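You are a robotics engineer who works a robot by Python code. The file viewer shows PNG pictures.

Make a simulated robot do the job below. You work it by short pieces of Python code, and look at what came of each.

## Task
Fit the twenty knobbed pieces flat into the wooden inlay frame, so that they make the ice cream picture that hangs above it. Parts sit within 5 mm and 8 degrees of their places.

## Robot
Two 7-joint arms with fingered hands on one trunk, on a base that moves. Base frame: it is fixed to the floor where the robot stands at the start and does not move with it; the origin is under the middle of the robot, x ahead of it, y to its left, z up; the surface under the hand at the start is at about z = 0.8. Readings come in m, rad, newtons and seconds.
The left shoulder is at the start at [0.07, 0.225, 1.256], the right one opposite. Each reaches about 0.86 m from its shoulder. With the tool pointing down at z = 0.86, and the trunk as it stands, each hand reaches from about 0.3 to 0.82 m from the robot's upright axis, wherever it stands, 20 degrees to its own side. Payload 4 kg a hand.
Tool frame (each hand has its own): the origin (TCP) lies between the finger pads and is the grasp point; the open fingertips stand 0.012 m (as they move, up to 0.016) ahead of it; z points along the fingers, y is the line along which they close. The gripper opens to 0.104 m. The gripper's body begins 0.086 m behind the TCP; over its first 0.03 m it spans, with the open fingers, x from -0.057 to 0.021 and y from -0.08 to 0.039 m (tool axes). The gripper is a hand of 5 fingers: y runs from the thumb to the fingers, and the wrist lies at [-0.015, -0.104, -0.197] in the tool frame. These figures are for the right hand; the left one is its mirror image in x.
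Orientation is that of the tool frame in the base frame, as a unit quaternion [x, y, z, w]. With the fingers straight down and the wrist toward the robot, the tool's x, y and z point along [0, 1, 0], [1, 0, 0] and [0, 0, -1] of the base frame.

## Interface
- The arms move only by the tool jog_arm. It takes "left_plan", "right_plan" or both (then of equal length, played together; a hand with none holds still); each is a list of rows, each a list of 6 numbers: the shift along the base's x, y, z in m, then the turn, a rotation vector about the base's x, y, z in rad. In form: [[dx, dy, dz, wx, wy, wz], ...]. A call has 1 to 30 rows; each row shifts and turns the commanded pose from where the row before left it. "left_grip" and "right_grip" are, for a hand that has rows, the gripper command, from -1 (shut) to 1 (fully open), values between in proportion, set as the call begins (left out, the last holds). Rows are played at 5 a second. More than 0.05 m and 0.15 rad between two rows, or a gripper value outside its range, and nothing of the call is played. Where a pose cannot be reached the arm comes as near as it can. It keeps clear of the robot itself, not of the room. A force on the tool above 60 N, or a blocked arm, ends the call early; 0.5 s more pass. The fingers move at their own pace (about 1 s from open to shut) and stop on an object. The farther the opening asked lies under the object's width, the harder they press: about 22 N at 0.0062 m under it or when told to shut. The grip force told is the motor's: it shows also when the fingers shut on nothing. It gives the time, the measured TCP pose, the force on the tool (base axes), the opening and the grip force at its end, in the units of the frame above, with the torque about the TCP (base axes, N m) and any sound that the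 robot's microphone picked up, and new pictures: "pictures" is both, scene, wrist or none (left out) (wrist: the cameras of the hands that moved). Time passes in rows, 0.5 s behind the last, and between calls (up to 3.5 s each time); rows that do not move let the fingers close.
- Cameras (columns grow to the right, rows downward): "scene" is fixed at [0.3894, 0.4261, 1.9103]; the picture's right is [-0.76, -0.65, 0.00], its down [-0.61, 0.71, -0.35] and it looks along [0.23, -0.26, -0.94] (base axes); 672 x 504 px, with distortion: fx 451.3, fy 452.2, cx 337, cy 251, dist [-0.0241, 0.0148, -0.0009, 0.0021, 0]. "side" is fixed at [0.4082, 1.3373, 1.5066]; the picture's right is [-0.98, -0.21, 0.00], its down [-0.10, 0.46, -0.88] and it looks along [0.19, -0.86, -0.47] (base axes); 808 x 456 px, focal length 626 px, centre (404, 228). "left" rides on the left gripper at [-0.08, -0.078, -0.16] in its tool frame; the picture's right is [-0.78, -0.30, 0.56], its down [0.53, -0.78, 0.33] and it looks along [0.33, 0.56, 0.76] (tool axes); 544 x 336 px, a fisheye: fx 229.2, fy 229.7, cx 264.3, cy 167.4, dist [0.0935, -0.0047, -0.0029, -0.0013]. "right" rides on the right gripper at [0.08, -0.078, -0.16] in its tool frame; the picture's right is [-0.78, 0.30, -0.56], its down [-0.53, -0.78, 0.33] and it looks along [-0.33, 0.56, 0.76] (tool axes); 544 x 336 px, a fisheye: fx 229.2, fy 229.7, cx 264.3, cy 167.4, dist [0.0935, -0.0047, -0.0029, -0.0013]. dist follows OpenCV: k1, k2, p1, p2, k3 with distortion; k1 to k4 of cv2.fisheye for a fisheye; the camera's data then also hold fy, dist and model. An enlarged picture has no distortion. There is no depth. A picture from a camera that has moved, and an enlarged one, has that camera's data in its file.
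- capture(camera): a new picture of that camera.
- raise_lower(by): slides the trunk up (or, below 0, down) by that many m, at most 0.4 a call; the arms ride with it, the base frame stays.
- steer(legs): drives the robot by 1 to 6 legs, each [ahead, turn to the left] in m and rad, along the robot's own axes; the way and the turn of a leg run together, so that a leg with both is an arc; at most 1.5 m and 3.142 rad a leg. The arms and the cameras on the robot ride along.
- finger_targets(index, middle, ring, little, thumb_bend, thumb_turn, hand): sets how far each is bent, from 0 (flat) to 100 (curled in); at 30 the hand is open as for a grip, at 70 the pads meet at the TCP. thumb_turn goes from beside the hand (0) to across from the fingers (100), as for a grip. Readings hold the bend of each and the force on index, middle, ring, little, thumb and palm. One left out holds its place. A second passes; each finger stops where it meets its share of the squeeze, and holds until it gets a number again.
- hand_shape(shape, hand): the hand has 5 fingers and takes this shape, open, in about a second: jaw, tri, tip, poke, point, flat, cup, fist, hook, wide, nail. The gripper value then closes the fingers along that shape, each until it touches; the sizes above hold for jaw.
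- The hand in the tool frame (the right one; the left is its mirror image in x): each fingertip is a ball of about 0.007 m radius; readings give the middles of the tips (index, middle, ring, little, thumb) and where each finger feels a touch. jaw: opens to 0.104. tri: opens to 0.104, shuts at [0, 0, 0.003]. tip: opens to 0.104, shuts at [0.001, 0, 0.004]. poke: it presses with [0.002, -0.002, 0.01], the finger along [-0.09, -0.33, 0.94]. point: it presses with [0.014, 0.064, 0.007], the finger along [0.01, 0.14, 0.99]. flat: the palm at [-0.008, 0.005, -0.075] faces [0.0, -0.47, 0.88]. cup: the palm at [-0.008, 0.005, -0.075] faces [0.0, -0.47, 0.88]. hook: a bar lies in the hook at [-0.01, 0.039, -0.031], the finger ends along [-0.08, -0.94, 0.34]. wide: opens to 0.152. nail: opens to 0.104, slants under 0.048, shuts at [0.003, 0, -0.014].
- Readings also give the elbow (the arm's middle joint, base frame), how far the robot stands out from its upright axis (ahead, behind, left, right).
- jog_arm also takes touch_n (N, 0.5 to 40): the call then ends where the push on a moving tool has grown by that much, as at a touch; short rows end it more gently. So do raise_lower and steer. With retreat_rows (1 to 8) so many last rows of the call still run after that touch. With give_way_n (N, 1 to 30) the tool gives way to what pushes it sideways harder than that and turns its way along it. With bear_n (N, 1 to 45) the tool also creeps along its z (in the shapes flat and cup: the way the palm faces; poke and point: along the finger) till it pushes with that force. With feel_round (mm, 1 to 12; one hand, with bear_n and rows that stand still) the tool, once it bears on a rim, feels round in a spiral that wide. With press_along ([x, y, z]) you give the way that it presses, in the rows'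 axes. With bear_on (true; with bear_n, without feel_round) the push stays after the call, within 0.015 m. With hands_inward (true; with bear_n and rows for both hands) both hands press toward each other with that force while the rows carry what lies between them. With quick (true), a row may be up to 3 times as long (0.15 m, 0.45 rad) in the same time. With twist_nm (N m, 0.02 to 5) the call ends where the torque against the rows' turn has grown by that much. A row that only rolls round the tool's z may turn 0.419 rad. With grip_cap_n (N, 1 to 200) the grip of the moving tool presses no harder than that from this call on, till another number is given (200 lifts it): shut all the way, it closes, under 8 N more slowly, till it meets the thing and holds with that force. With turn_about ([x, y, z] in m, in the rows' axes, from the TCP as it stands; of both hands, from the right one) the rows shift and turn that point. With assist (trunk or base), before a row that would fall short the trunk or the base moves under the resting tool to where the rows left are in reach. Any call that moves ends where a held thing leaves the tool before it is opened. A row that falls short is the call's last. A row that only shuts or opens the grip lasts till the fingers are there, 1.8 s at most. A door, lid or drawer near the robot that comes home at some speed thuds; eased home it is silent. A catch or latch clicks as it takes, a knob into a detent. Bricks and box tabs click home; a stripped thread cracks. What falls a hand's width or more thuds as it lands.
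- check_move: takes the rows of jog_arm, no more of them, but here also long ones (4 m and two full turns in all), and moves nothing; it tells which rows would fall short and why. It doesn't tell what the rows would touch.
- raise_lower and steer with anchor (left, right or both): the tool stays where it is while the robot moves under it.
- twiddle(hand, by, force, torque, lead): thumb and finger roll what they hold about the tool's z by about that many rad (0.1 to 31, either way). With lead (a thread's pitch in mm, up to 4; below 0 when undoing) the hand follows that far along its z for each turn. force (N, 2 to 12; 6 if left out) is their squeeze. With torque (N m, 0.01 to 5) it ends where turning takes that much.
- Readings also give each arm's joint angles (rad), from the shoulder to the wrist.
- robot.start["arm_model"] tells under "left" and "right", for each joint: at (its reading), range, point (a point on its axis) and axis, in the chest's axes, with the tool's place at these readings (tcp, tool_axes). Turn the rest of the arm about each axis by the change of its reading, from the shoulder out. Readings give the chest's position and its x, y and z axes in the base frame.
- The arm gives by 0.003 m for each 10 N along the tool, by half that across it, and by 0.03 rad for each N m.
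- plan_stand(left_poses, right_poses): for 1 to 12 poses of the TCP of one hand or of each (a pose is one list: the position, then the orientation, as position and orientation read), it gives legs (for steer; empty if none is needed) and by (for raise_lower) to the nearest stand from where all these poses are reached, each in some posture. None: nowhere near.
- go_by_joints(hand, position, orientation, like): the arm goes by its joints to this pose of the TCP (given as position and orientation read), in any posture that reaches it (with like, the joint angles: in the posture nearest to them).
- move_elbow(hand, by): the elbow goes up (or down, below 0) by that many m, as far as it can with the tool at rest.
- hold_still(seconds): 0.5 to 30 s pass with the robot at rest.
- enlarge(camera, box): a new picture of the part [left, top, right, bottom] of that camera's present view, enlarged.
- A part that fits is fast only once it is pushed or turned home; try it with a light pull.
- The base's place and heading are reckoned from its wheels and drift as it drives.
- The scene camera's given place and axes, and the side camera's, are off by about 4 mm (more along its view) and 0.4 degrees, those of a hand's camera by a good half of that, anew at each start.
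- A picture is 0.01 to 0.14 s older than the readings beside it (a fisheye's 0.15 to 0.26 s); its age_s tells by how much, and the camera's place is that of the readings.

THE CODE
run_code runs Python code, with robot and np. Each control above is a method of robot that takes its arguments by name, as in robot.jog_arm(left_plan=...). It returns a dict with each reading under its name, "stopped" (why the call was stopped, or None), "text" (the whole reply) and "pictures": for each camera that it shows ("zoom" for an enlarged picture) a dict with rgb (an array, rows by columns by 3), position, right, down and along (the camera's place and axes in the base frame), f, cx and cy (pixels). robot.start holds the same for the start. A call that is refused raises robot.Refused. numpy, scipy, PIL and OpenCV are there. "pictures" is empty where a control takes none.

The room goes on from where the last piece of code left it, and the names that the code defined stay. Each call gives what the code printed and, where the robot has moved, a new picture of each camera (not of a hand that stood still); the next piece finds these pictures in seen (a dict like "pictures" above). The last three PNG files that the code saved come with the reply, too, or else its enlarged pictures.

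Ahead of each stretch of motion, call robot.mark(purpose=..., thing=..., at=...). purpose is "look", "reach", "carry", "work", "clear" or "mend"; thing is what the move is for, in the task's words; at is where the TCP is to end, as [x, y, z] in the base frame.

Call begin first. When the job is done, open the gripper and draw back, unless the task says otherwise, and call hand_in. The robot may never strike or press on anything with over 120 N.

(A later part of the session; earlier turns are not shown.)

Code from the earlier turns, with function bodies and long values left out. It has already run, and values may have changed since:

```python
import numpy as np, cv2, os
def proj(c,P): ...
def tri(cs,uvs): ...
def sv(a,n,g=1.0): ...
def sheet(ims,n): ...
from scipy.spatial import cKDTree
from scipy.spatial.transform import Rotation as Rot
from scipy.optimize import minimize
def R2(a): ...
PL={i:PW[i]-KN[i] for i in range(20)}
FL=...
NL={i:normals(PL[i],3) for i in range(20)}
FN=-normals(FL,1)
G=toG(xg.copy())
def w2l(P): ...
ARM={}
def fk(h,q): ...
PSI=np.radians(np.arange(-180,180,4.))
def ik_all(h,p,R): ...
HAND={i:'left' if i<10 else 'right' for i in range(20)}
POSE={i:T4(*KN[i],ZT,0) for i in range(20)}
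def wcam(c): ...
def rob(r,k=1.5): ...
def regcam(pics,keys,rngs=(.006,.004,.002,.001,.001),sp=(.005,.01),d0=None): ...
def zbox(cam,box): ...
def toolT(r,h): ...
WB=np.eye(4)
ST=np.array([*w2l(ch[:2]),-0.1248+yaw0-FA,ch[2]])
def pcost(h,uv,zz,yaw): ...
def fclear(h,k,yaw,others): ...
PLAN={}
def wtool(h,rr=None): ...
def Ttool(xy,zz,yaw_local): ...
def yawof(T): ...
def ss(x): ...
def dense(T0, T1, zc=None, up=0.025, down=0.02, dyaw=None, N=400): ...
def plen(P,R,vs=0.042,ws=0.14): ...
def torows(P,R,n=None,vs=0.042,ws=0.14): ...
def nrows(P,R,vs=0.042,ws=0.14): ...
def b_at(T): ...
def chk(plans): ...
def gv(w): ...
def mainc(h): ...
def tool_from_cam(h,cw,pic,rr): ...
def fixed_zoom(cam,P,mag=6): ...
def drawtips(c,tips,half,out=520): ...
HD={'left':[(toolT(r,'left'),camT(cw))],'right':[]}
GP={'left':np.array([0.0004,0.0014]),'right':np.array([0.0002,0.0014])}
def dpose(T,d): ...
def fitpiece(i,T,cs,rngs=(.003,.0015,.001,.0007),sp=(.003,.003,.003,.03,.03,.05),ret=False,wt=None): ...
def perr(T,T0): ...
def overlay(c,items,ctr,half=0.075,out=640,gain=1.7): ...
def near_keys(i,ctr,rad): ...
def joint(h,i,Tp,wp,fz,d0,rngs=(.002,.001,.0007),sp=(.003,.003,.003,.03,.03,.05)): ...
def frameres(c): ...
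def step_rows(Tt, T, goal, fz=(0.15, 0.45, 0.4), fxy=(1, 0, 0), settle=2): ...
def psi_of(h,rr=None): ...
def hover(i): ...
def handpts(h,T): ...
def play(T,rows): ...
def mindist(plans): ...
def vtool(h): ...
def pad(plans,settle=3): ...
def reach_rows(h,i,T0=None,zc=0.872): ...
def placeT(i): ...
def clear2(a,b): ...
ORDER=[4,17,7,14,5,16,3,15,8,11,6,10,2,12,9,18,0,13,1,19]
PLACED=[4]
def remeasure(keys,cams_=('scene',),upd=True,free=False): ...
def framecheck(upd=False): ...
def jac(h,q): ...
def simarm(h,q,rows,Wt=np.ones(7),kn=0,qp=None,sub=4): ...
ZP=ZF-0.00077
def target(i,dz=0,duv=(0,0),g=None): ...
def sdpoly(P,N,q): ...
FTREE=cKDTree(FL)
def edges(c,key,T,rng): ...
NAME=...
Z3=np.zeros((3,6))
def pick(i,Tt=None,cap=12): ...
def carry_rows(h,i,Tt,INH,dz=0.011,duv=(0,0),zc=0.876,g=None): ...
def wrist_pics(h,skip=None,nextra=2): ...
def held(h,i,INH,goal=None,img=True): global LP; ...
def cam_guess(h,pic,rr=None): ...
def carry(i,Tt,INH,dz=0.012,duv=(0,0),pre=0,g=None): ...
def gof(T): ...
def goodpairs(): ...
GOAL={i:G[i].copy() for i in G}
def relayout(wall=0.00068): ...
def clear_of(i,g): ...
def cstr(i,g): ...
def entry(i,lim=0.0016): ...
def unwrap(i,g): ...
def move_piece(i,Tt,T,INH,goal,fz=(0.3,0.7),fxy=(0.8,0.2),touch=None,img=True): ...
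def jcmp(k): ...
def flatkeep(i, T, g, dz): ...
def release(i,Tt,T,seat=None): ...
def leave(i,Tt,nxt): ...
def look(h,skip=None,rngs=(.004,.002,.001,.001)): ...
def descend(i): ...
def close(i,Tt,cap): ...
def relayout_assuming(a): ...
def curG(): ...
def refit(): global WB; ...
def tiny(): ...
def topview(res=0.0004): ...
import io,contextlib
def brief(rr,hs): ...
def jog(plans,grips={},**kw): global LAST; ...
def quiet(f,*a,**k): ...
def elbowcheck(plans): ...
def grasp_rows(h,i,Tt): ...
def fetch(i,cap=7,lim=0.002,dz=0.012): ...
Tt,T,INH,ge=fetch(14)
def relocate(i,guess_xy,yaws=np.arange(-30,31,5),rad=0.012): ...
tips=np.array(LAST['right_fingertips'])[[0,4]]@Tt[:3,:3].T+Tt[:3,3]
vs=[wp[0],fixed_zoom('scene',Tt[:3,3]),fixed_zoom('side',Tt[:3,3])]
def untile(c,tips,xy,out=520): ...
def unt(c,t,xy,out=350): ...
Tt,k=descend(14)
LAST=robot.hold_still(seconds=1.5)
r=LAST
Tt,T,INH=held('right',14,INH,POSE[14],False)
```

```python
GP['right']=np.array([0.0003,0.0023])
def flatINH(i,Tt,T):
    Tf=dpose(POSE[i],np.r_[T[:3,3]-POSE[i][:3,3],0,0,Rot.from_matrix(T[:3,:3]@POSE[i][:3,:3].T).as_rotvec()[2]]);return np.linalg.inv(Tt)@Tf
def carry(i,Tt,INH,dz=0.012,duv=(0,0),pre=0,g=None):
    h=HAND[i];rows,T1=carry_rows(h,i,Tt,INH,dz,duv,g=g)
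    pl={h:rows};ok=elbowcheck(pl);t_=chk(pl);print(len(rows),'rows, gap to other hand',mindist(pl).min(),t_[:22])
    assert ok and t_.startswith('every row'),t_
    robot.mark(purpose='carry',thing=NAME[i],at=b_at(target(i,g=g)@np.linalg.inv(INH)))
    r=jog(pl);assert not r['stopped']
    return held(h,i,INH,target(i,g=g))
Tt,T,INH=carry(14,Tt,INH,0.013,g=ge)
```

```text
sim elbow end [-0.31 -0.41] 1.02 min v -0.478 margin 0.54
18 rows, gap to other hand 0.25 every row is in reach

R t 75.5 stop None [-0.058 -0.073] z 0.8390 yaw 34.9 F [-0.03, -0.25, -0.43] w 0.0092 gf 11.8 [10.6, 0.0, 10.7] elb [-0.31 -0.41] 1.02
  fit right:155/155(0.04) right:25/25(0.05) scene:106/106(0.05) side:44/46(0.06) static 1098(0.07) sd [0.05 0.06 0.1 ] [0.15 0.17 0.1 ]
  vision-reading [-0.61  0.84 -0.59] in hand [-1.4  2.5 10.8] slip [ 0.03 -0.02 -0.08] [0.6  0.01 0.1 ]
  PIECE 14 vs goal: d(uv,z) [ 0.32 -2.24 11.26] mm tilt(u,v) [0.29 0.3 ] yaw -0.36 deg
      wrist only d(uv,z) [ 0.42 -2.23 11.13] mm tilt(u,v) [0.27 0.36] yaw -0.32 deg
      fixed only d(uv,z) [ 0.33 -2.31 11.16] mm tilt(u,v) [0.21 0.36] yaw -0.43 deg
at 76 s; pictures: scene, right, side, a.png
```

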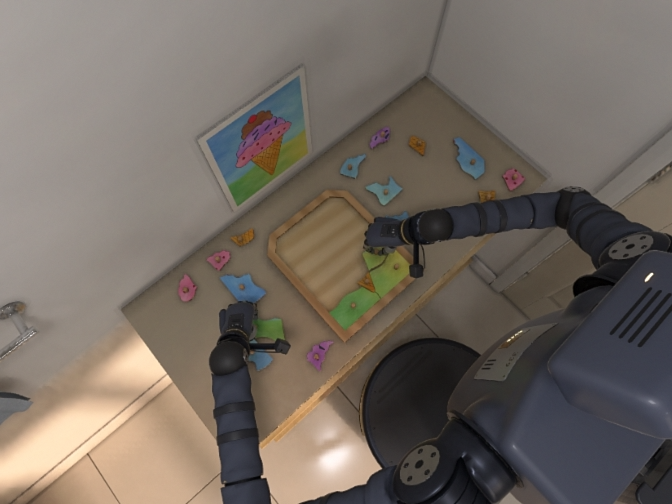

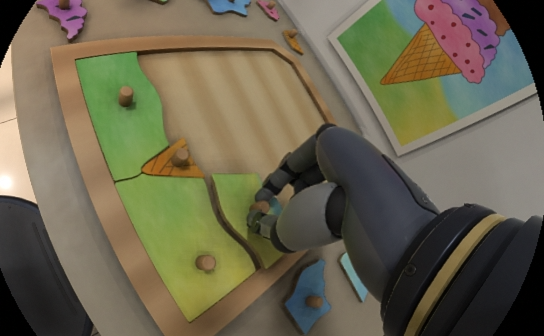

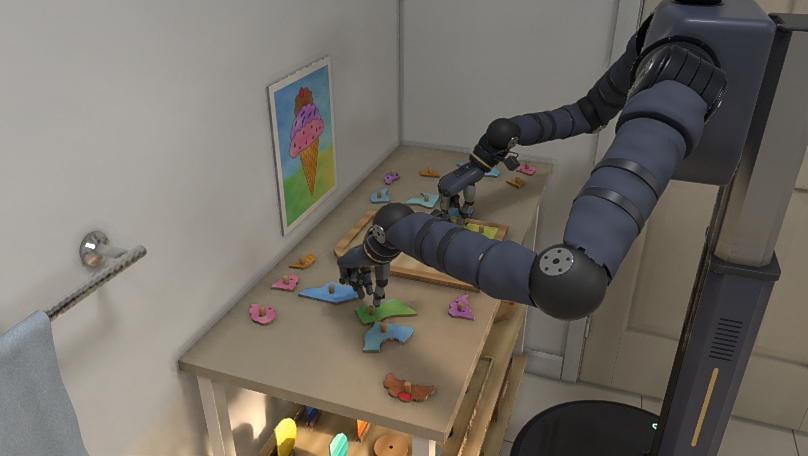

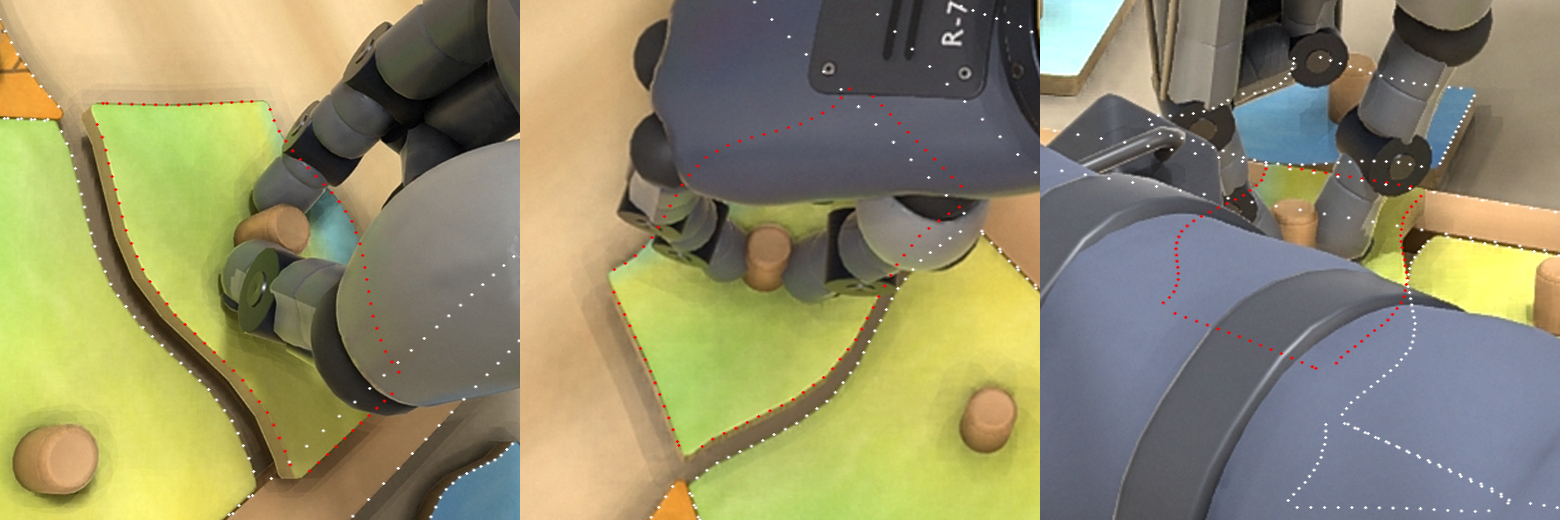

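```python
def low_high(i,T): z_=(PL[i]@T[:3,:2].T+T[:3,3])[:,2]-ZP;return z_.min(),z_.max()
def minclear(i,T): return min(v.min() for v in clear_of(i,unwrap(i,gof(T))).values())
def gerr(i,T,g):
    a=PL[i]@T[:2,:2].T+T[:2,3];Tg=target(i,g=g);return np.linalg.norm(a-(PL[i]@Tg[:2,:2].T+Tg[:2,3]),axis=1).max()
def tiltdeg(T): return np.degrees(np.arccos(np.clip(T[2,2],-1,1)))
def move_piece(i,Tt,T,INH,goal,fz=(0.3,0.7),fxy=(0.8,0.2),touch=None,img=True):
    h=HAND[i];rows,Tg=step_rows(Tt,T,goal,fz,fxy,settle=3)
    r=jog({h:rows},**({'touch_n':touch} if touch else {}))
    buf=io.StringIO()
    with contextlib.redirect_stdout(buf): Tt,T,I2=held(h,i,INH,goal,img)
    print('\n'.join(l for l in buf.getvalue().split('\n') if 'PIECE' in l or 'fit' in l or 'slip' in l))
    print('  clearance',cstr(i,unwrap(i,gof(T))),'height %.2f..%.2f'%tuple(np.array(low_high(i,T))*1e3))
    return Tt,T,I2
def lower(i,Tt,T,INH,ge):
    room=min(v.min() for v in clear_of(i,ge).values())
    if room<0.0013 or tiltdeg(T)>2 or gerr(i,T,ge)>0.005:
        Tt,T,INH=move_piece(i,Tt,T,INH,target(i,0.0083,g=ge),fz=(0.15,0.35,0.5),fxy=(0.8,0.2,0))
        for n in range(2):
            if minclear(i,T)>min(0.0006,room-0.00035) and tiltdeg(T)<2: break
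            Tt,T,INH=move_piece(i,Tt,T,INH,flatkeep(i,T,ge,max(0.0072,T[2,3]-ZP-0.0003)),fz=(1,),fxy=(1,))
        assert minclear(i,T)>0.0002,'no room yet'
        g=unwrap(i,gof(T));g=g+(ge-g)*[0.7,0.7,0.0]
        return move_piece(i,Tt,T,INH,flatkeep(i,T,g,0.0006),fz=(0.1,0.45,0.45),fxy=(1,0,0),touch=3)
    return move_piece(i,Tt,T,INH,target(i,0.0007,g=ge),fz=(0.15,0.2,0.4,0.25),fxy=(0.8,0.2,0,0),touch=3)
def seat(i,Tt,T,INH,tol=0.00055,g=None):
    g=GOAL[i] if g is None else g
    assert low_high(i,T)[1]<0.003 and not LAST['stopped'],'not down in the recess'
    for n in range(2):
        if gerr(i,T,g)<tol: break
        Tt,T,INH=move_piece(i,Tt,T,INH,flatkeep(i,T,g,0.0001),fz=(0.5,0.5),fxy=(0.7,0.3),touch=3)
        tol+=0.0002
    return Tt,T,INH
def finish(i,Tt,T,nxt):
    Tt=release(i,Tt,T)
    leave(i,Tt,nxt)
    nb=[k for k in clear_of(i,curG()[i]) if k>=0]
    remeasure([i]+nb)
Tt,T,INH=lower(14,Tt,T,INH,ge)
Tt,T,INH=seat(14,Tt,T,INH)
assert gerr(14,T,GOAL[14])<0.001
finish(14,Tt,T,16)
```

```text
step [ -0.09   2.2  -10.58] [ 0.26 -0.33  0.36]
R t 77.1 stop None [-0.058 -0.07 ] z 0.8285 yaw 35.3 F [0.3, 0.02, -0.06] w 0.0098 gf 12.1 [10.5, 0.0, 10.5] elb [-0.31 -0.4 ] 1.01
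  fit right:167/167(0.04) right:11/11(0.06) scene:100/101(0.05) side:31/31(0.07) static 1057(0.06) sd [0.06 0.06 0.12] [0.17 0.18 0.11]
  vision-reading [-1.22 -0.66  0.34] in hand [-1.2  2.4 10.9] slip [ 0.23 -0.12  0.06] [ 0.12 -0.08  1.59]
  PIECE 14 vs goal: d(uv,z) [-0.15 -0.46  0.94] mm tilt(u,v) [0.11 0.03] yaw -1.44 deg
  clearance {4: 0.6, -1: 0.81} height 1.59..1.70
  step [-1.1  -0.89 -1.54] [0.   0.   1.51]
R t 78.3 stop None [-0.059 -0.072] z 0.8277 yaw 36.6 F [-0.18, -0.22, -0.25] w 0.0098 gf 12.2 [10.6, 0.0, 10.4] elb [-0.31 -0.41] 1.02
  fit right:169/169(0.03) right:26/26(0.04) scene:90/90(0.06) side:28/28(0.04) static 1024(0.06) sd [0.06 0.06 0.12] [0.17 0.17 0.1 ]
  vision-reading [-1.01  0.54 -0.4 ] in hand [-1.2  2.4 10.8] slip [-0.01 -0.01 -0.03] [-0.03  0.17 -0.06]
  PIECE 14 vs goal: d(uv,z) [0.26 0.33 0.04] mm tilt(u,v) [ 0.14 -0.15] yaw -0.09 deg
  clearance {4: 1.05, -1: 0.56} height -0.04..0.31
R t 79.7 stop None [-0.059 -0.072] z 0.8278 yaw 36.6 F [0.46, 0.1, 0.0] w 0.0182 gf 0.0 [0.0, 0.0, 0.1] elb [-0.31 -0.41] 1.02
  sim elbow end [-0.4  -0.51] 1.09 min v -0.516 margin 0.68
16 rows, gap 0.26 every row is in reach

Traceback (most recent call last):
  File "code66", line 42, in <module>
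    finish(14,Tt,T,16)
    ~~~~~~^^^^^^^^^^^^
  File "code66", line 36, in finish
    leave(i,Tt,nxt)
    ~~~~~^^^^^^^^^^
  File "code51", line 14, in leave
    assert ok and t_.startswith('every row'),t_
           ^^^^^^^^^^^^^^^^^^^^^^^^^^^^^^^^^
AssertionError: every row is in reach
right fingertips at the last pose, as now bent (base frame): [[0.551, -0.327, 0.842], [0.534, -0.316, 0.904], [0.518, -0.323, 0.911], [0.508, -0.33, 0.916], [0.534, -0.299, 0.843]]
at 80 s; pictures: scene, right, side, a.png
```

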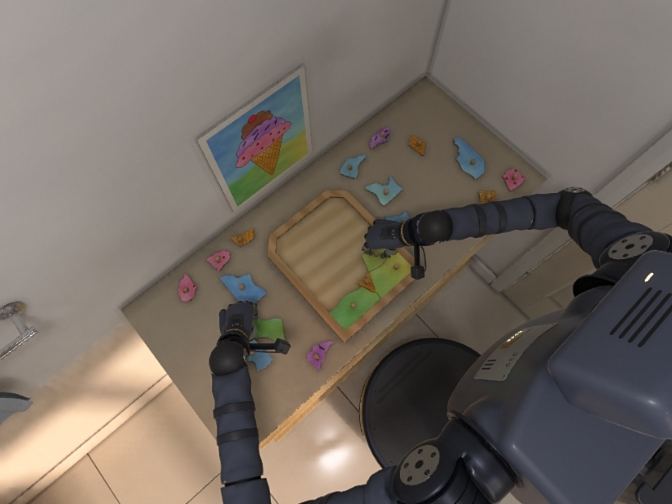

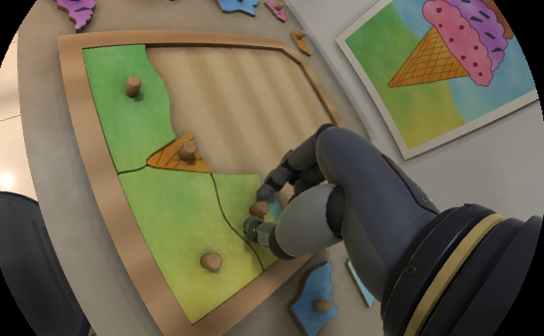

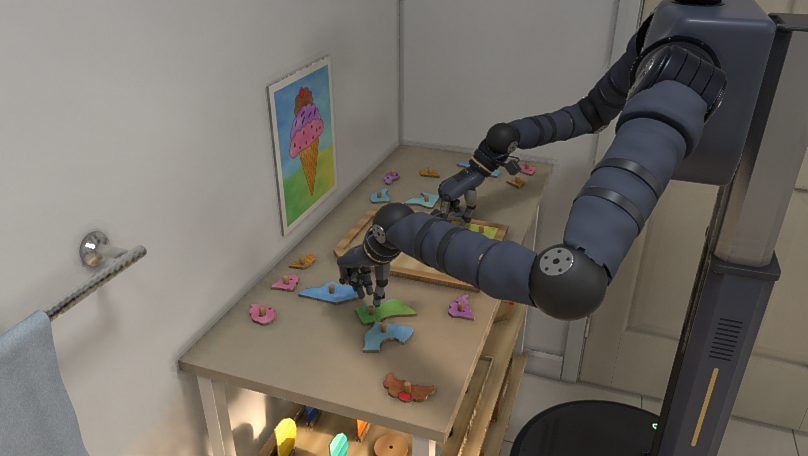

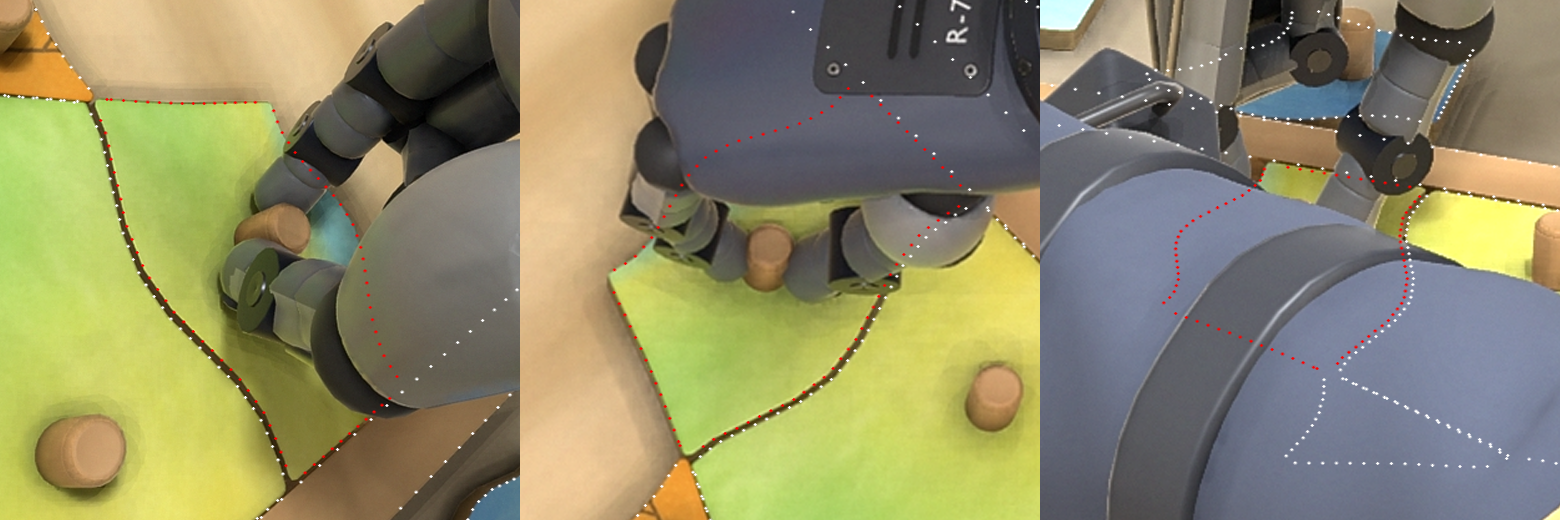

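```python
def simplan(h,rows,q=None):
    q,E=simarm(h,LAST[h+'_joint angles'] if q is None else q,rows);El=E[:,:2]+ST[:2];return q,El,E[:,2]+ST[3]
TtR=vtool('right')
old=PLAN[16]
for y in(-80,-65,-50,-30,-10):
    PLAN[16]=(np.radians(y),old[1]);rows=reach_rows('right',16,TtR);q,El,Ez=simplan('right',rows)
    r2=torows(*dense(hover(16),placeT(16),0.876,dyaw=old[1]));q2,El2,Ez2=simplan('right',r2,q)
    print(y,'min v %.3f end'%El[:,1].min(),np.round(El[-1],3),round(Ez[-1],2),'carry min v %.3f'%El2[:,1].min(),np.round(q2,2))
PLAN[16]=old
print(psi_of('right'),LAST['stands out'],LAST['right_elbow'])
q=np.array(LAST['right_joint angles']);p,R,_=fk('right',q);Q,mar,E,W=ik_all('right',p,R)
for ps in(20,28,36,44,52):
    j=np.argmin(abs(np.degrees(PSI)-ps));q2,El,Ez=simplan('right',reach_rows('right',16,TtR),Q[j]);print(ps,'elbow z %.3f'%(E[j,2]+ST[3]),'-> min v %.3f'%El[:,1].min())
tiny()
```

```text
-80 min v -0.468 end [-0.369 -0.457] 1.03 carry min v -0.460 [ 0.74  0.32 -0.94  1.36  0.39 -1.08  0.63]
-65 min v -0.492 end [-0.388 -0.486] 1.06 carry min v -0.489 [ 0.77  0.37 -0.95  1.32  0.62 -0.97  0.3 ]
-50 min v -0.516 end [-0.404 -0.51 ] 1.09 carry min v -0.514 [ 0.82  0.38 -0.98  1.24  0.9  -0.91 -0.09]
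-30 min v -0.538 end [-0.415 -0.534] 1.14 carry min v -0.538 [ 0.89  0.35 -0.98  1.07  1.25 -0.96 -0.66]
-10 min v -0.549 end [-0.417 -0.546] 1.17 carry min v -0.549 [ 0.97  0.26 -0.98  0.82  1.48 -1.14 -1.17]
56.0 [0.576, 0.27, 0.569, 0.482] [0.2838, -0.2242, 1.0179]
20 elbow z 0.939 -> min v -0.337
28 elbow z 0.950 -> min v -0.376
36 elbow z 0.965 -> min v -0.419
44 elbow z 0.983 -> min v -0.463
52 elbow z 1.004 -> min v -0.502
at 80 s; pictures: a.png
```

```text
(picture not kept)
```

```python
def fclear(h,k,yaw,others):
    if not len(others): return 1
    d=(np.array(others)-k)@R2(yaw);pts=np.array([[.017,0],[.023,0],[-.017,0],[-.024,0]])
    return (np.linalg.norm(d[:,None]-pts[None],axis=2)-.0058-.008).min()
def choose(i,T0,wait_for=None):
    h=HAND[i];res=[];d0=(G[i][2]-gof(POSE[i])[2]+np.pi)%(2*np.pi)-np.pi;rng=ARM[h]['rng'];y0=PLAN[i][0]
    before=ORDER[:ORDER.index(i)]
    for dth in([d0] if abs(d0)<2.5 else [d0,d0-np.sign(d0)*2*np.pi]):
        for y in np.radians(np.arange(-120,126,10)):
            if abs(y+dth)>2.4: continue
            c1,a1=pcost(h,w2l(POSE[i][:3,3]),.822,y);c2,a2=pcost(h,G[i][:2],.832,y+dth)
            if c1+c2>4: continue
            PLAN[i]=(y,dth);r1_=reach_rows(h,i,T0);r2_=torows(*dense(hover(i),placeT(i),0.876,dyaw=dth))
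            if len(r1_)>28 or len(r2_)>27: continue
            q1,E1=simarm(h,LAST[h+'_joint angles'],r1_,sub=1);q2,E2=simarm(h,q1,r2_,sub=1)
            E=np.vstack([E1,E2]);mv=E[:,1].min()+ST[1];mar=min(np.minimum(q-rng[:,0],rng[:,1]-q).min() for q in(q1,q2))
            fc=min(fclear(h,G[i][:2],y+dth,[G[j][:2] for j in before]),fclear(h,w2l(POSE[i][:3,3]),y,[w2l(POSE[j][:3,3]) for j in range(20) if j!=i and j not in PLACED]))
            cost=c1+c2+0.03*(len(r1_)+len(r2_))+100*max(0,-0.48-mv)+8*max(0,0.25-mar)+300*max(0,0.008-fc)
            if wait_for is not None: cost+=30*max(0,0.07-clear2(wait_for,i))
            res.append((cost,y,dth,mv,mar,fc))
    b=min(res);PLAN[i]=(b[1],b[2]);print('  next',i,'pick %d place %d elbow v %.3f margin %.2f finger room %.3f cost %.1f'%(np.degrees(b[1]),np.degrees(b[1]+b[2]),*b[3:],b[0]))
FULL={i:(PL[i][::2],cKDTree(PL[i])) for i in range(20)}
def clear_of(i,g):
    GG=curG();out={};P=FULL[i][0]@R2(g[2]).T+g[:2]
    d,j=FTREE.query(P);s=d*np.sign(((P-FL[j])*FN[j]).sum(1))
    s=np.where(d<0.001,((P-FL[j])*FN[j]).sum(1),s)
    if s.min()<0.008: out[-1]=s[s<0.008]
    for k in PLACED:
        if k==i or np.linalg.norm(GG[k][:2]-g[:2])>0.17: continue
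        q=(P-GG[k][:2])@R2(GG[k][2]);d,j=FULL[k][1].query(q,distance_upper_bound=0.008);ok=np.isfinite(d)
        if not ok.any(): continue
        n=((q[ok]-PL[k][j[ok]])*NL[k][j[ok]]).sum(1)
        s=np.where(n<0,n,np.sqrt(np.maximum(d[ok]**2-0.00015**2,n*n)))
        if {i,k} in({3,8},{16,8}):
            L=P[ok];s=np.where((L[:,0]>0.121)&(abs(L[:,1]-0.0105)<0.012),s+0.0009,s)
        out[k]=s
    return out
def entry(i,lim=0.0016):
    def f(x):
        c=np.concatenate(list(clear_of(i,GOAL[i]+x).values()))
        return np.log(np.sum(np.exp(-c/0.00012)))*0.00012*1e3+0.4*(np.linalg.norm(x[:2])/lim)**4+0.05*(np.linalg.norm(x[:2])/lim)**2+(x[2]/0.02)**2*0.3
    s=minimize(lambda y:f(y*[.001,.001,.01]),np.zeros(3),method='Nelder-Mead',options=dict(initial_simplex=np.vstack([np.zeros(3),.5*np.eye(3)]),xatol=.01,fatol=1e-3))
    g=GOAL[i]+s.x*[.001,.001,.01];print('  goal-nominal',np.round((GOAL[i]-G[i])[:2]*1e3,2),round(np.degrees((GOAL[i]-G[i])[2]),2),cstr(i,GOAL[i]),'entry offset',np.round(s.x[:2],2),round(np.degrees(s.x[2]*.01),2),cstr(i,g));return g
def finish(i,Tt,T,nxt,released=False):
    if not released: Tt=release(i,Tt,T)
    n=ORDER.index(i);choose(nxt,Tt,ORDER[n+1])
    leave(i,Tt,nxt)
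    remeasure([i]+[k for k,v in clear_of(i,curG()[i]).items() if k>=0 and v.min()<0.003])
finish(14,Tt,T,16,True)
robot.mark(purpose='reach',thing=NAME[5],at=b_at(hover(5)))
LAST=robot.hand_shape(shape='tip',hand='left');print(LAST['left_fingertips'])
r=jog({'left':np.zeros((6,6))},{'left':gv(0.023)});print(r['left_fingertips'])
Tt,wp=look('left')
tips=np.array(LAST['left_fingertips'])[[0,4]]@Tt[:3,:3].T+Tt[:3,3]
vs=[wp[0],fixed_zoom('scene',Tt[:3,3]),fixed_zoom('side',Tt[:3,3])]
ims=[drawtips(c,t[None],0.014*c['f']/np.linalg.norm(t-c['position']),350) for t in tips for c in vs]
sv(sheet(ims,3),'a.png')
```

```text
next 16 pick -80 place 11 elbow v -0.469 margin 0.26 finger room 0.086 cost 1.4
  sim elbow end [-0.37 -0.46] 1.03 min v -0.468 margin 0.26
20 rows, gap 0.26 every row is in reach

R t 83.8 stop None [-0.036 -0.461] z 0.8458 yaw -80.3 F [0.2, -0.07, -0.43] w 0.0218 gf 0.0 [0.0, 0.0, 0.0] elb [-0.36 -0.46] 1.04
laid 14 d(uv,z) [ 0.08 -0.3  -0.  ] mm tilt(u,v) [ 0. -0.] yaw -0.17 deg scene:124/124(0.03) sd [0.06 0.06 0.01][0.01 0.01 0.12]
laid 4 d(uv,z) [-0.39 -0.37 -0.  ] mm tilt(u,v) [ 0. -0.] yaw -0.07 deg scene:179/179(0.03) sd [0.05 0.05 0.01][0.01 0.01 0.08]
laid 7 d(uv,z) [-0.6  -1.06  0.  ] mm tilt(u,v) [-0.  0.] yaw -1.17 deg scene:80/80(0.03) sd [0.09 0.06 0.01][0.01 0.01 0.21]
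[[-0.0022, 0.0582, 0.0024], [0.009, -0.0032, -0.0432], [0.0255, -0.0073, -0.0548], [0.0363, -0.008, -0.0618], [0.0005, -0.0576, 0.0025]]
L t 87.3 stop None [0.005 0.282] z 0.8477 yaw -34.5 F [-0.02, -0.01, 0.04] w 0.0222 gf 0.1 [0.0, 0.0, 0.0] elb [-0.35  0.49] 1.09
[[0.0, 0.0188, 0.0046], [0.0081, -0.0044, -0.0471], [0.0255, -0.0073, -0.0548], [0.0363, -0.008, -0.0618], [0.0, -0.0203, 0.0028]]
  reg left 1071 0.033 vision-reading [-1.74 -0.5  -0.43] [ 0.04  0.04 -0.14]
at 87 s; pictures: scene, right, side, a.png
```

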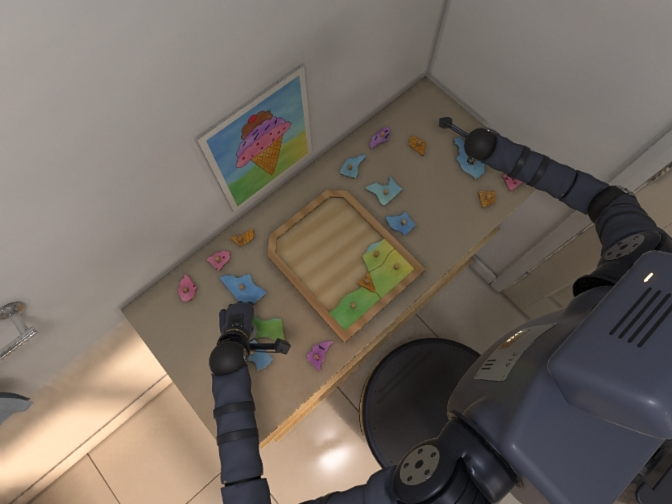

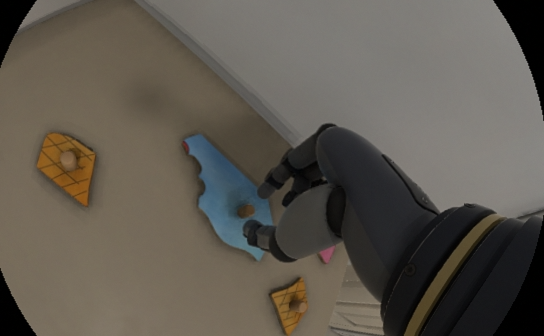

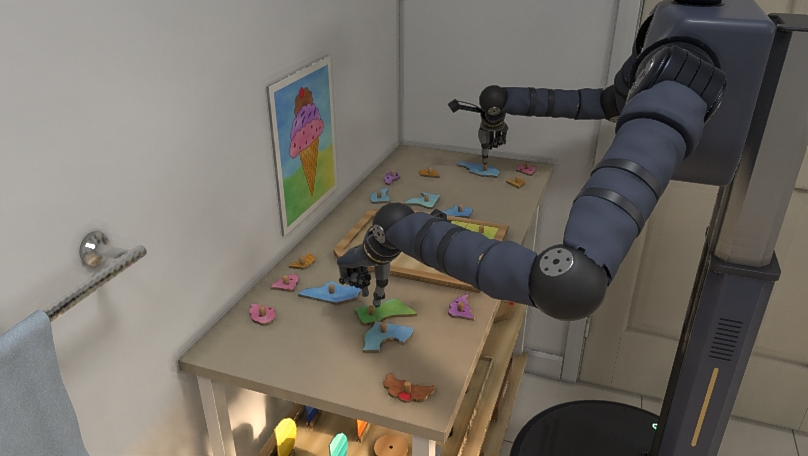

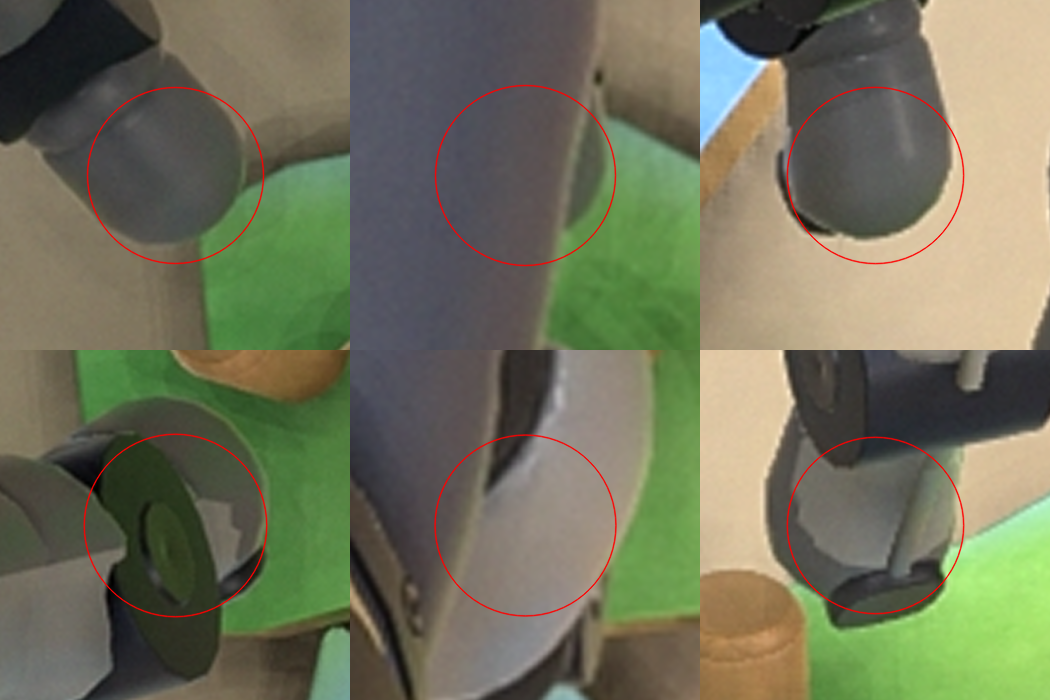

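```python
GP['left']=np.array([-0.0001,0.0023]);HG=0.0114
def grip(i,cap=14):
    h=HAND[i];Tt,k=descend(i)
    if abs(k[0]-GP[h][0])>0.0014 or abs(k[2]-HG)>0.0012:
        d=Tt[:3,:3]@(k-np.r_[GP[h],HG]);jog({h:np.vstack([np.r_[d@WB[:3,:3],0,0,0],Z3])});Tt,wp=look(h);k=(np.linalg.inv(Tt)@POSE[i])[:3,3];print('  knob in tool',np.round(k*1e3,2))
    assert abs(k[0]-GP[h][0])<0.002 and abs(k[1]-GP[h][1])<0.003 and 0.010<k[2]<0.013,'off the knob'
    r=jog({h:np.zeros((4,6))},{h:-1},grip_cap_n=cap)
    assert min(r[h+'_finger forces'][k] for k in(0,4))>4 and r[h+'_gripper_width']>0.007,'weak grip'
    Tt,T,INH=quiet(held,h,i,np.linalg.inv(Tt)@POSE[i],POSE[i],False);print('  gripped:',perr(T,POSE[i]),np.round(INH[:3,3]*1e3,1))
    return Tt,T,INH
relayout();ge=entry(5,0.002)
Tt,T,INH=grip(5,16)
robot.mark(purpose='carry',thing=NAME[5],at=b_at(target(5)@np.linalg.inv(INH)))
jog({'left':np.array([[0,0,.006,0,0,0],[0,0,.012,0,0,0]]+[[0]*6]*3)})
Tt,T,INH=held('left',5,INH,POSE[5])
```

```text
tightest planned gaps [(np.float64(0.83), (17, 5)), (np.float64(0.84), (7, 2)), (np.float64(0.86), (11, 9))]
  goal-nominal [0.02 0.07] 0.24 {-1: 0.31, 17: 0.86, 7: 1.65} entry offset [ 0.65 -0.77] -0.28 {-1: 1.15, 17: 1.06, 7: 0.95}
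  reg left 1083 0.034 vision-reading [-1.76 -0.51 -0.42] [ 0.06  0.01 -0.13]
L t 88.6 stop None [0.003 0.281] z 0.8210 yaw -34.6 F [-0.19, 0.39, -0.05] w 0.0222 gf 0.0 [0.0, 0.0, 0.0] elb [-0.35  0.48] 1.07
  reg left 893 0.033 vision-reading [-0.4  -0.24 -1.09] [ 0.02  0.06 -0.06]
  knob in tool [-0.18  2.86 11.55] [[0.0, 0.0188, 0.0046], [0.0081, -0.0044, -0.0471], [0.0, -0.0203, 0.0028]]
L t 90.7 stop None [0.003 0.281] z 0.8209 yaw -34.6 F [0.14, 0.07, 0.48] w 0.0063 gf 15.7 [15.6, 0.0, 14.9] elb [-0.35  0.48] 1.07
Traceback (most recent call last):
  File "code69", line 13, in <module>
    Tt,T,INH=grip(5,16)
             ~~~~^^^^^^
  File "code69", line 9, in grip
    assert min(r[h+'_finger forces'][k] for k in(0,4))>4 and r[h+'_gripper_width']>0.007,'weak grip'
           ^^^^^^^^^^^^^^^^^^^^^^^^^^^^^^^^^^^^^^^^^^^^^^^^^^^^^^^^^^^^^^^^^^^^^^^^^^^^^
AssertionError: weak grip
at 91 s; pictures: scene, left, side, 402_zoom.png, 403_zoom.png, 404_zoom.png
```

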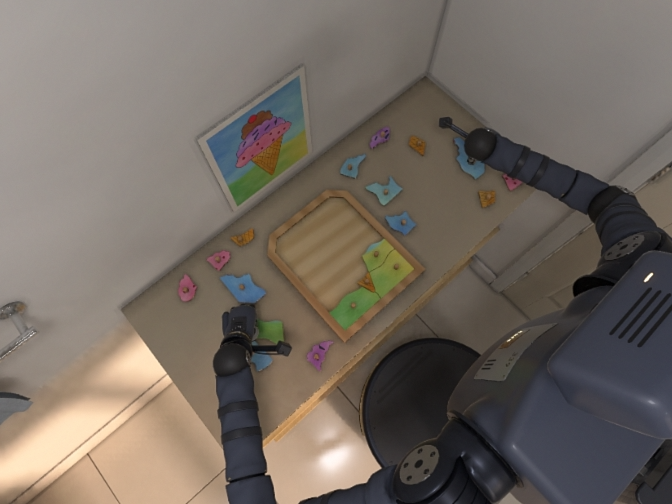

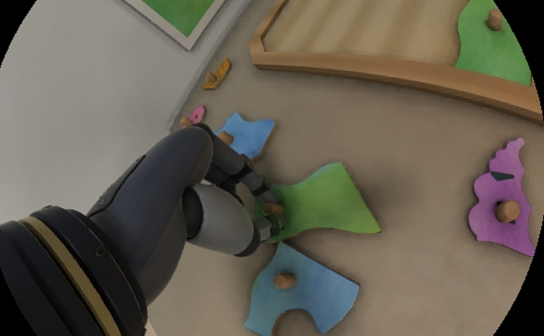

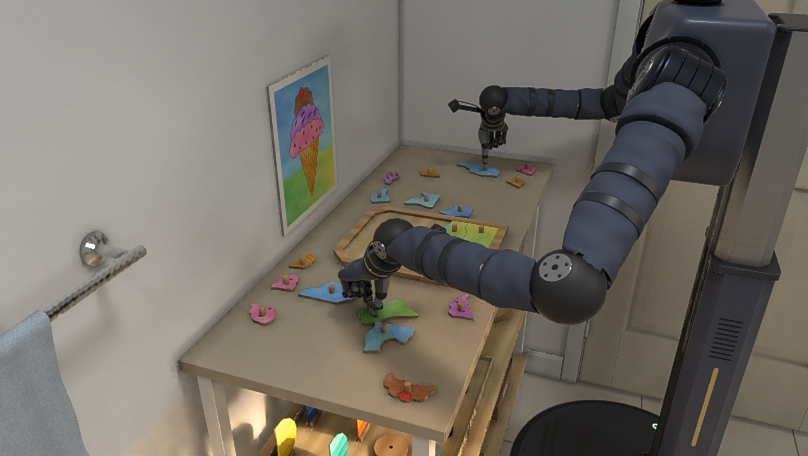

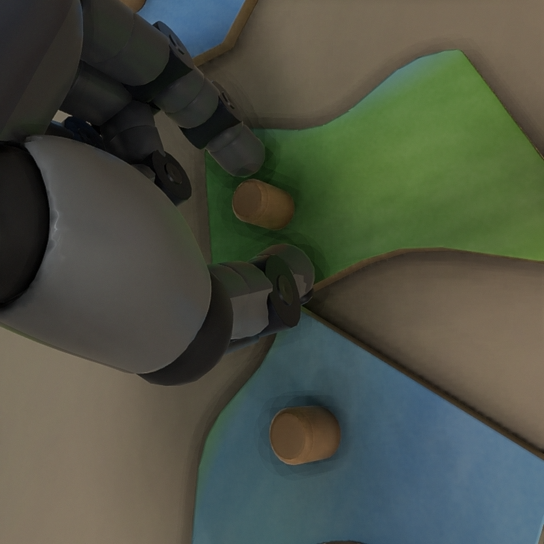

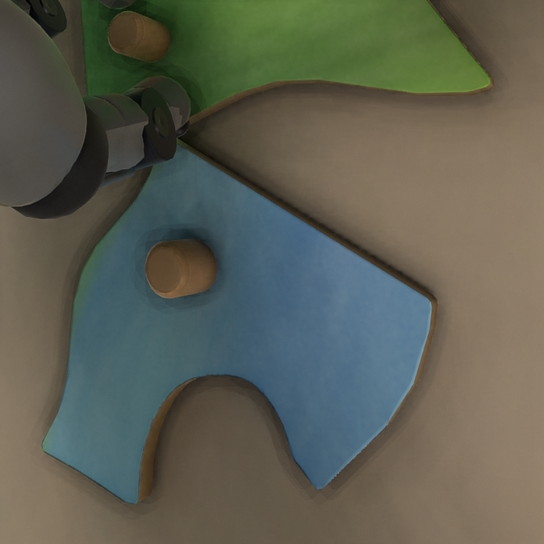

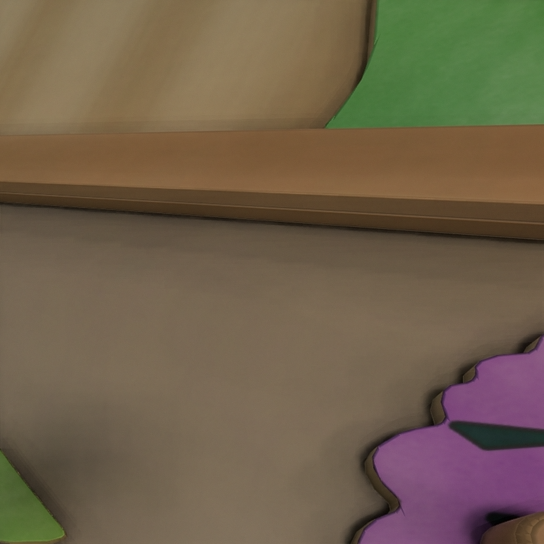

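```python
print(LAST.get('left_touch'),[LAST['left_fingertips'][k] for k in(0,4)],LAST['left_bend'])
Tt,T,INH=held('left',5,np.linalg.inv(vtool('left'))@POSE[5],POSE[5])
```

```text
[[-0.0021, 0.006, 0.0052], None, None, None, [-0.001, -0.0069, 0.0029]] [[-0.0034, 0.0086, 0.0037], [0.0001, -0.0122, 0.0028]] [68.0, 100.0, 100.0, 100.0, 67.0, 100.0]
  fit left:146/146(0.05) left:29/29(0.03) left:100/101(0.03) side:163/169(0.07) static 444(0.06) sd [0.06 0.07 0.07] [0.08 0.08 0.06]
  vision-reading [ 0.31 -1.75 -1.49] in hand [-1.2  0.5 12. ] slip [-0.36 -1.85 -0.56] [ 0.42 -0.36  4.06]
  PIECE 5 vs goal: d(uv,z) [-1.24 -0.83 -0.94] mm tilt(u,v) [ 0.8  -0.46] yaw -4.34 deg
      wrist only d(uv,z) [-1.31 -0.7  -0.21] mm tilt(u,v) [ 0.75 -1.08] yaw -4.22 deg
      fixed only d(uv,z) [-1.77 -0.39 -0.47] mm tilt(u,v) [ 0.53 -0.66] yaw -3.94 deg
at 91 s; pictures: a.png
```

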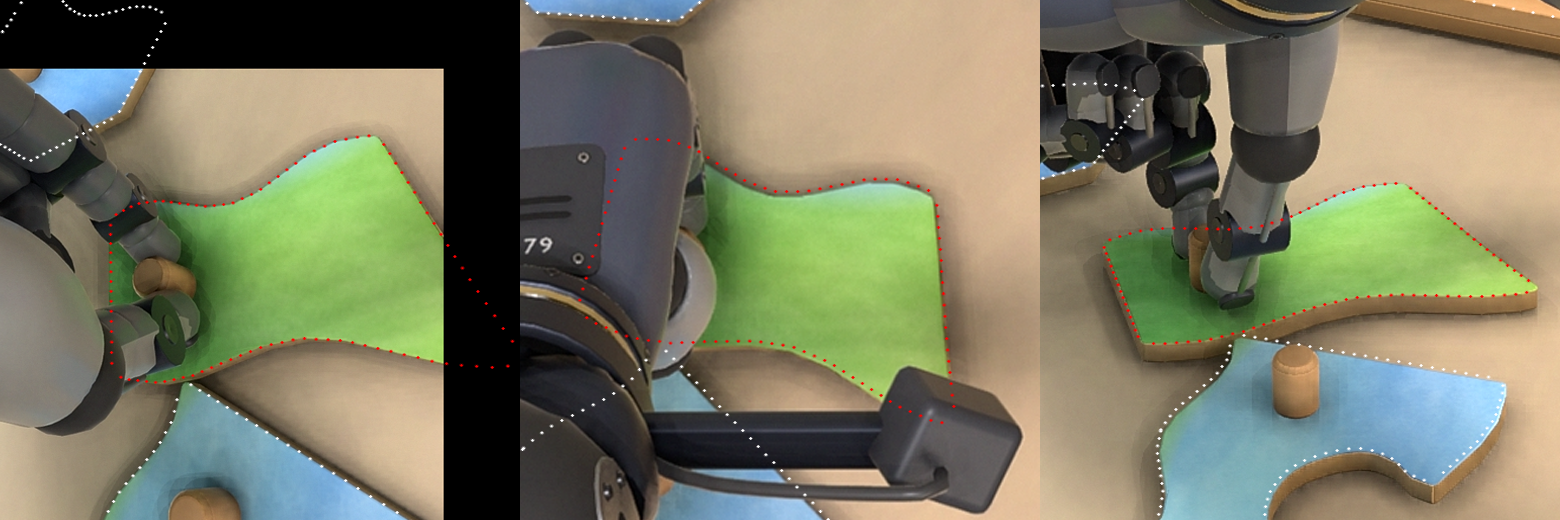

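```python
def retable(k,cams_=('scene','side')):
    ctr=POSE[k][:3,:2]@PL[k].mean(0)+POSE[k][:3,3]
    T_,info=fitpiece(k,POSE[k],[fixed_zoom(c,ctr) for c in cams_],rngs=(.005,.003,.0015,.0007),sp=(.004,.004,1e-5,1e-4,1e-4,.08));print('table',k,perr(T_,POSE[k]),info);POSE[k]=T_
retable(6);HD['left'].pop()
robot.mark(purpose='carry',thing=NAME[5],at=b_at(target(5)@np.linalg.inv(INH)))
jog({'left':np.array([[0,0,.006,0,0,0],[0,0,.012,0,0,0]]+[[0]*6]*3)})
Tt,T,INH=held('left',5,INH,POSE[5])
```

```text
table 6 d(uv,z) [-1.22  1.05  0.  ] mm tilt(u,v) [ 0. -0.] yaw -0.10 deg scene:96/96(0.02) side:229/229(0.04) sd [0.04 0.05 0.01][0.01 0.01 0.07]
L t 91.9 stop None [0.004 0.283] z 0.8366 yaw -34.6 F [0.3, -0.27, 0.09] w 0.0063 gf 16.3 [15.6, 0.1, 15.7] elb [-0.35  0.49] 1.08
  fit left:185/185(0.04) left:26/26(0.03) left:127/127(0.02) scene:131/131(0.05) side:206/214(0.05) static 584(0.04) sd [0.04 0.04 0.05] [0.07 0.06 0.05]
  vision-reading [-1.28 -2.    0.56] in hand [-1.4  0.3 11.1] slip [-0.17 -0.17 -0.86] [ 1.73  0.53 -0.88]
  PIECE 5 vs goal: d(uv,z) [-2.35  0.47 17.69] mm tilt(u,v) [ 1.89 -1.48] yaw -3.20 deg
      wrist only d(uv,z) [-2.29  0.44 17.6 ] mm tilt(u,v) [ 1.83 -1.59] yaw -3.22 deg
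      fixed only d(uv,z) [-2.4   0.53 17.77] mm tilt(u,v) [ 1.78 -1.48] yaw -3.06 deg
at 92 s; pictures: scene, left, side, a.png
```

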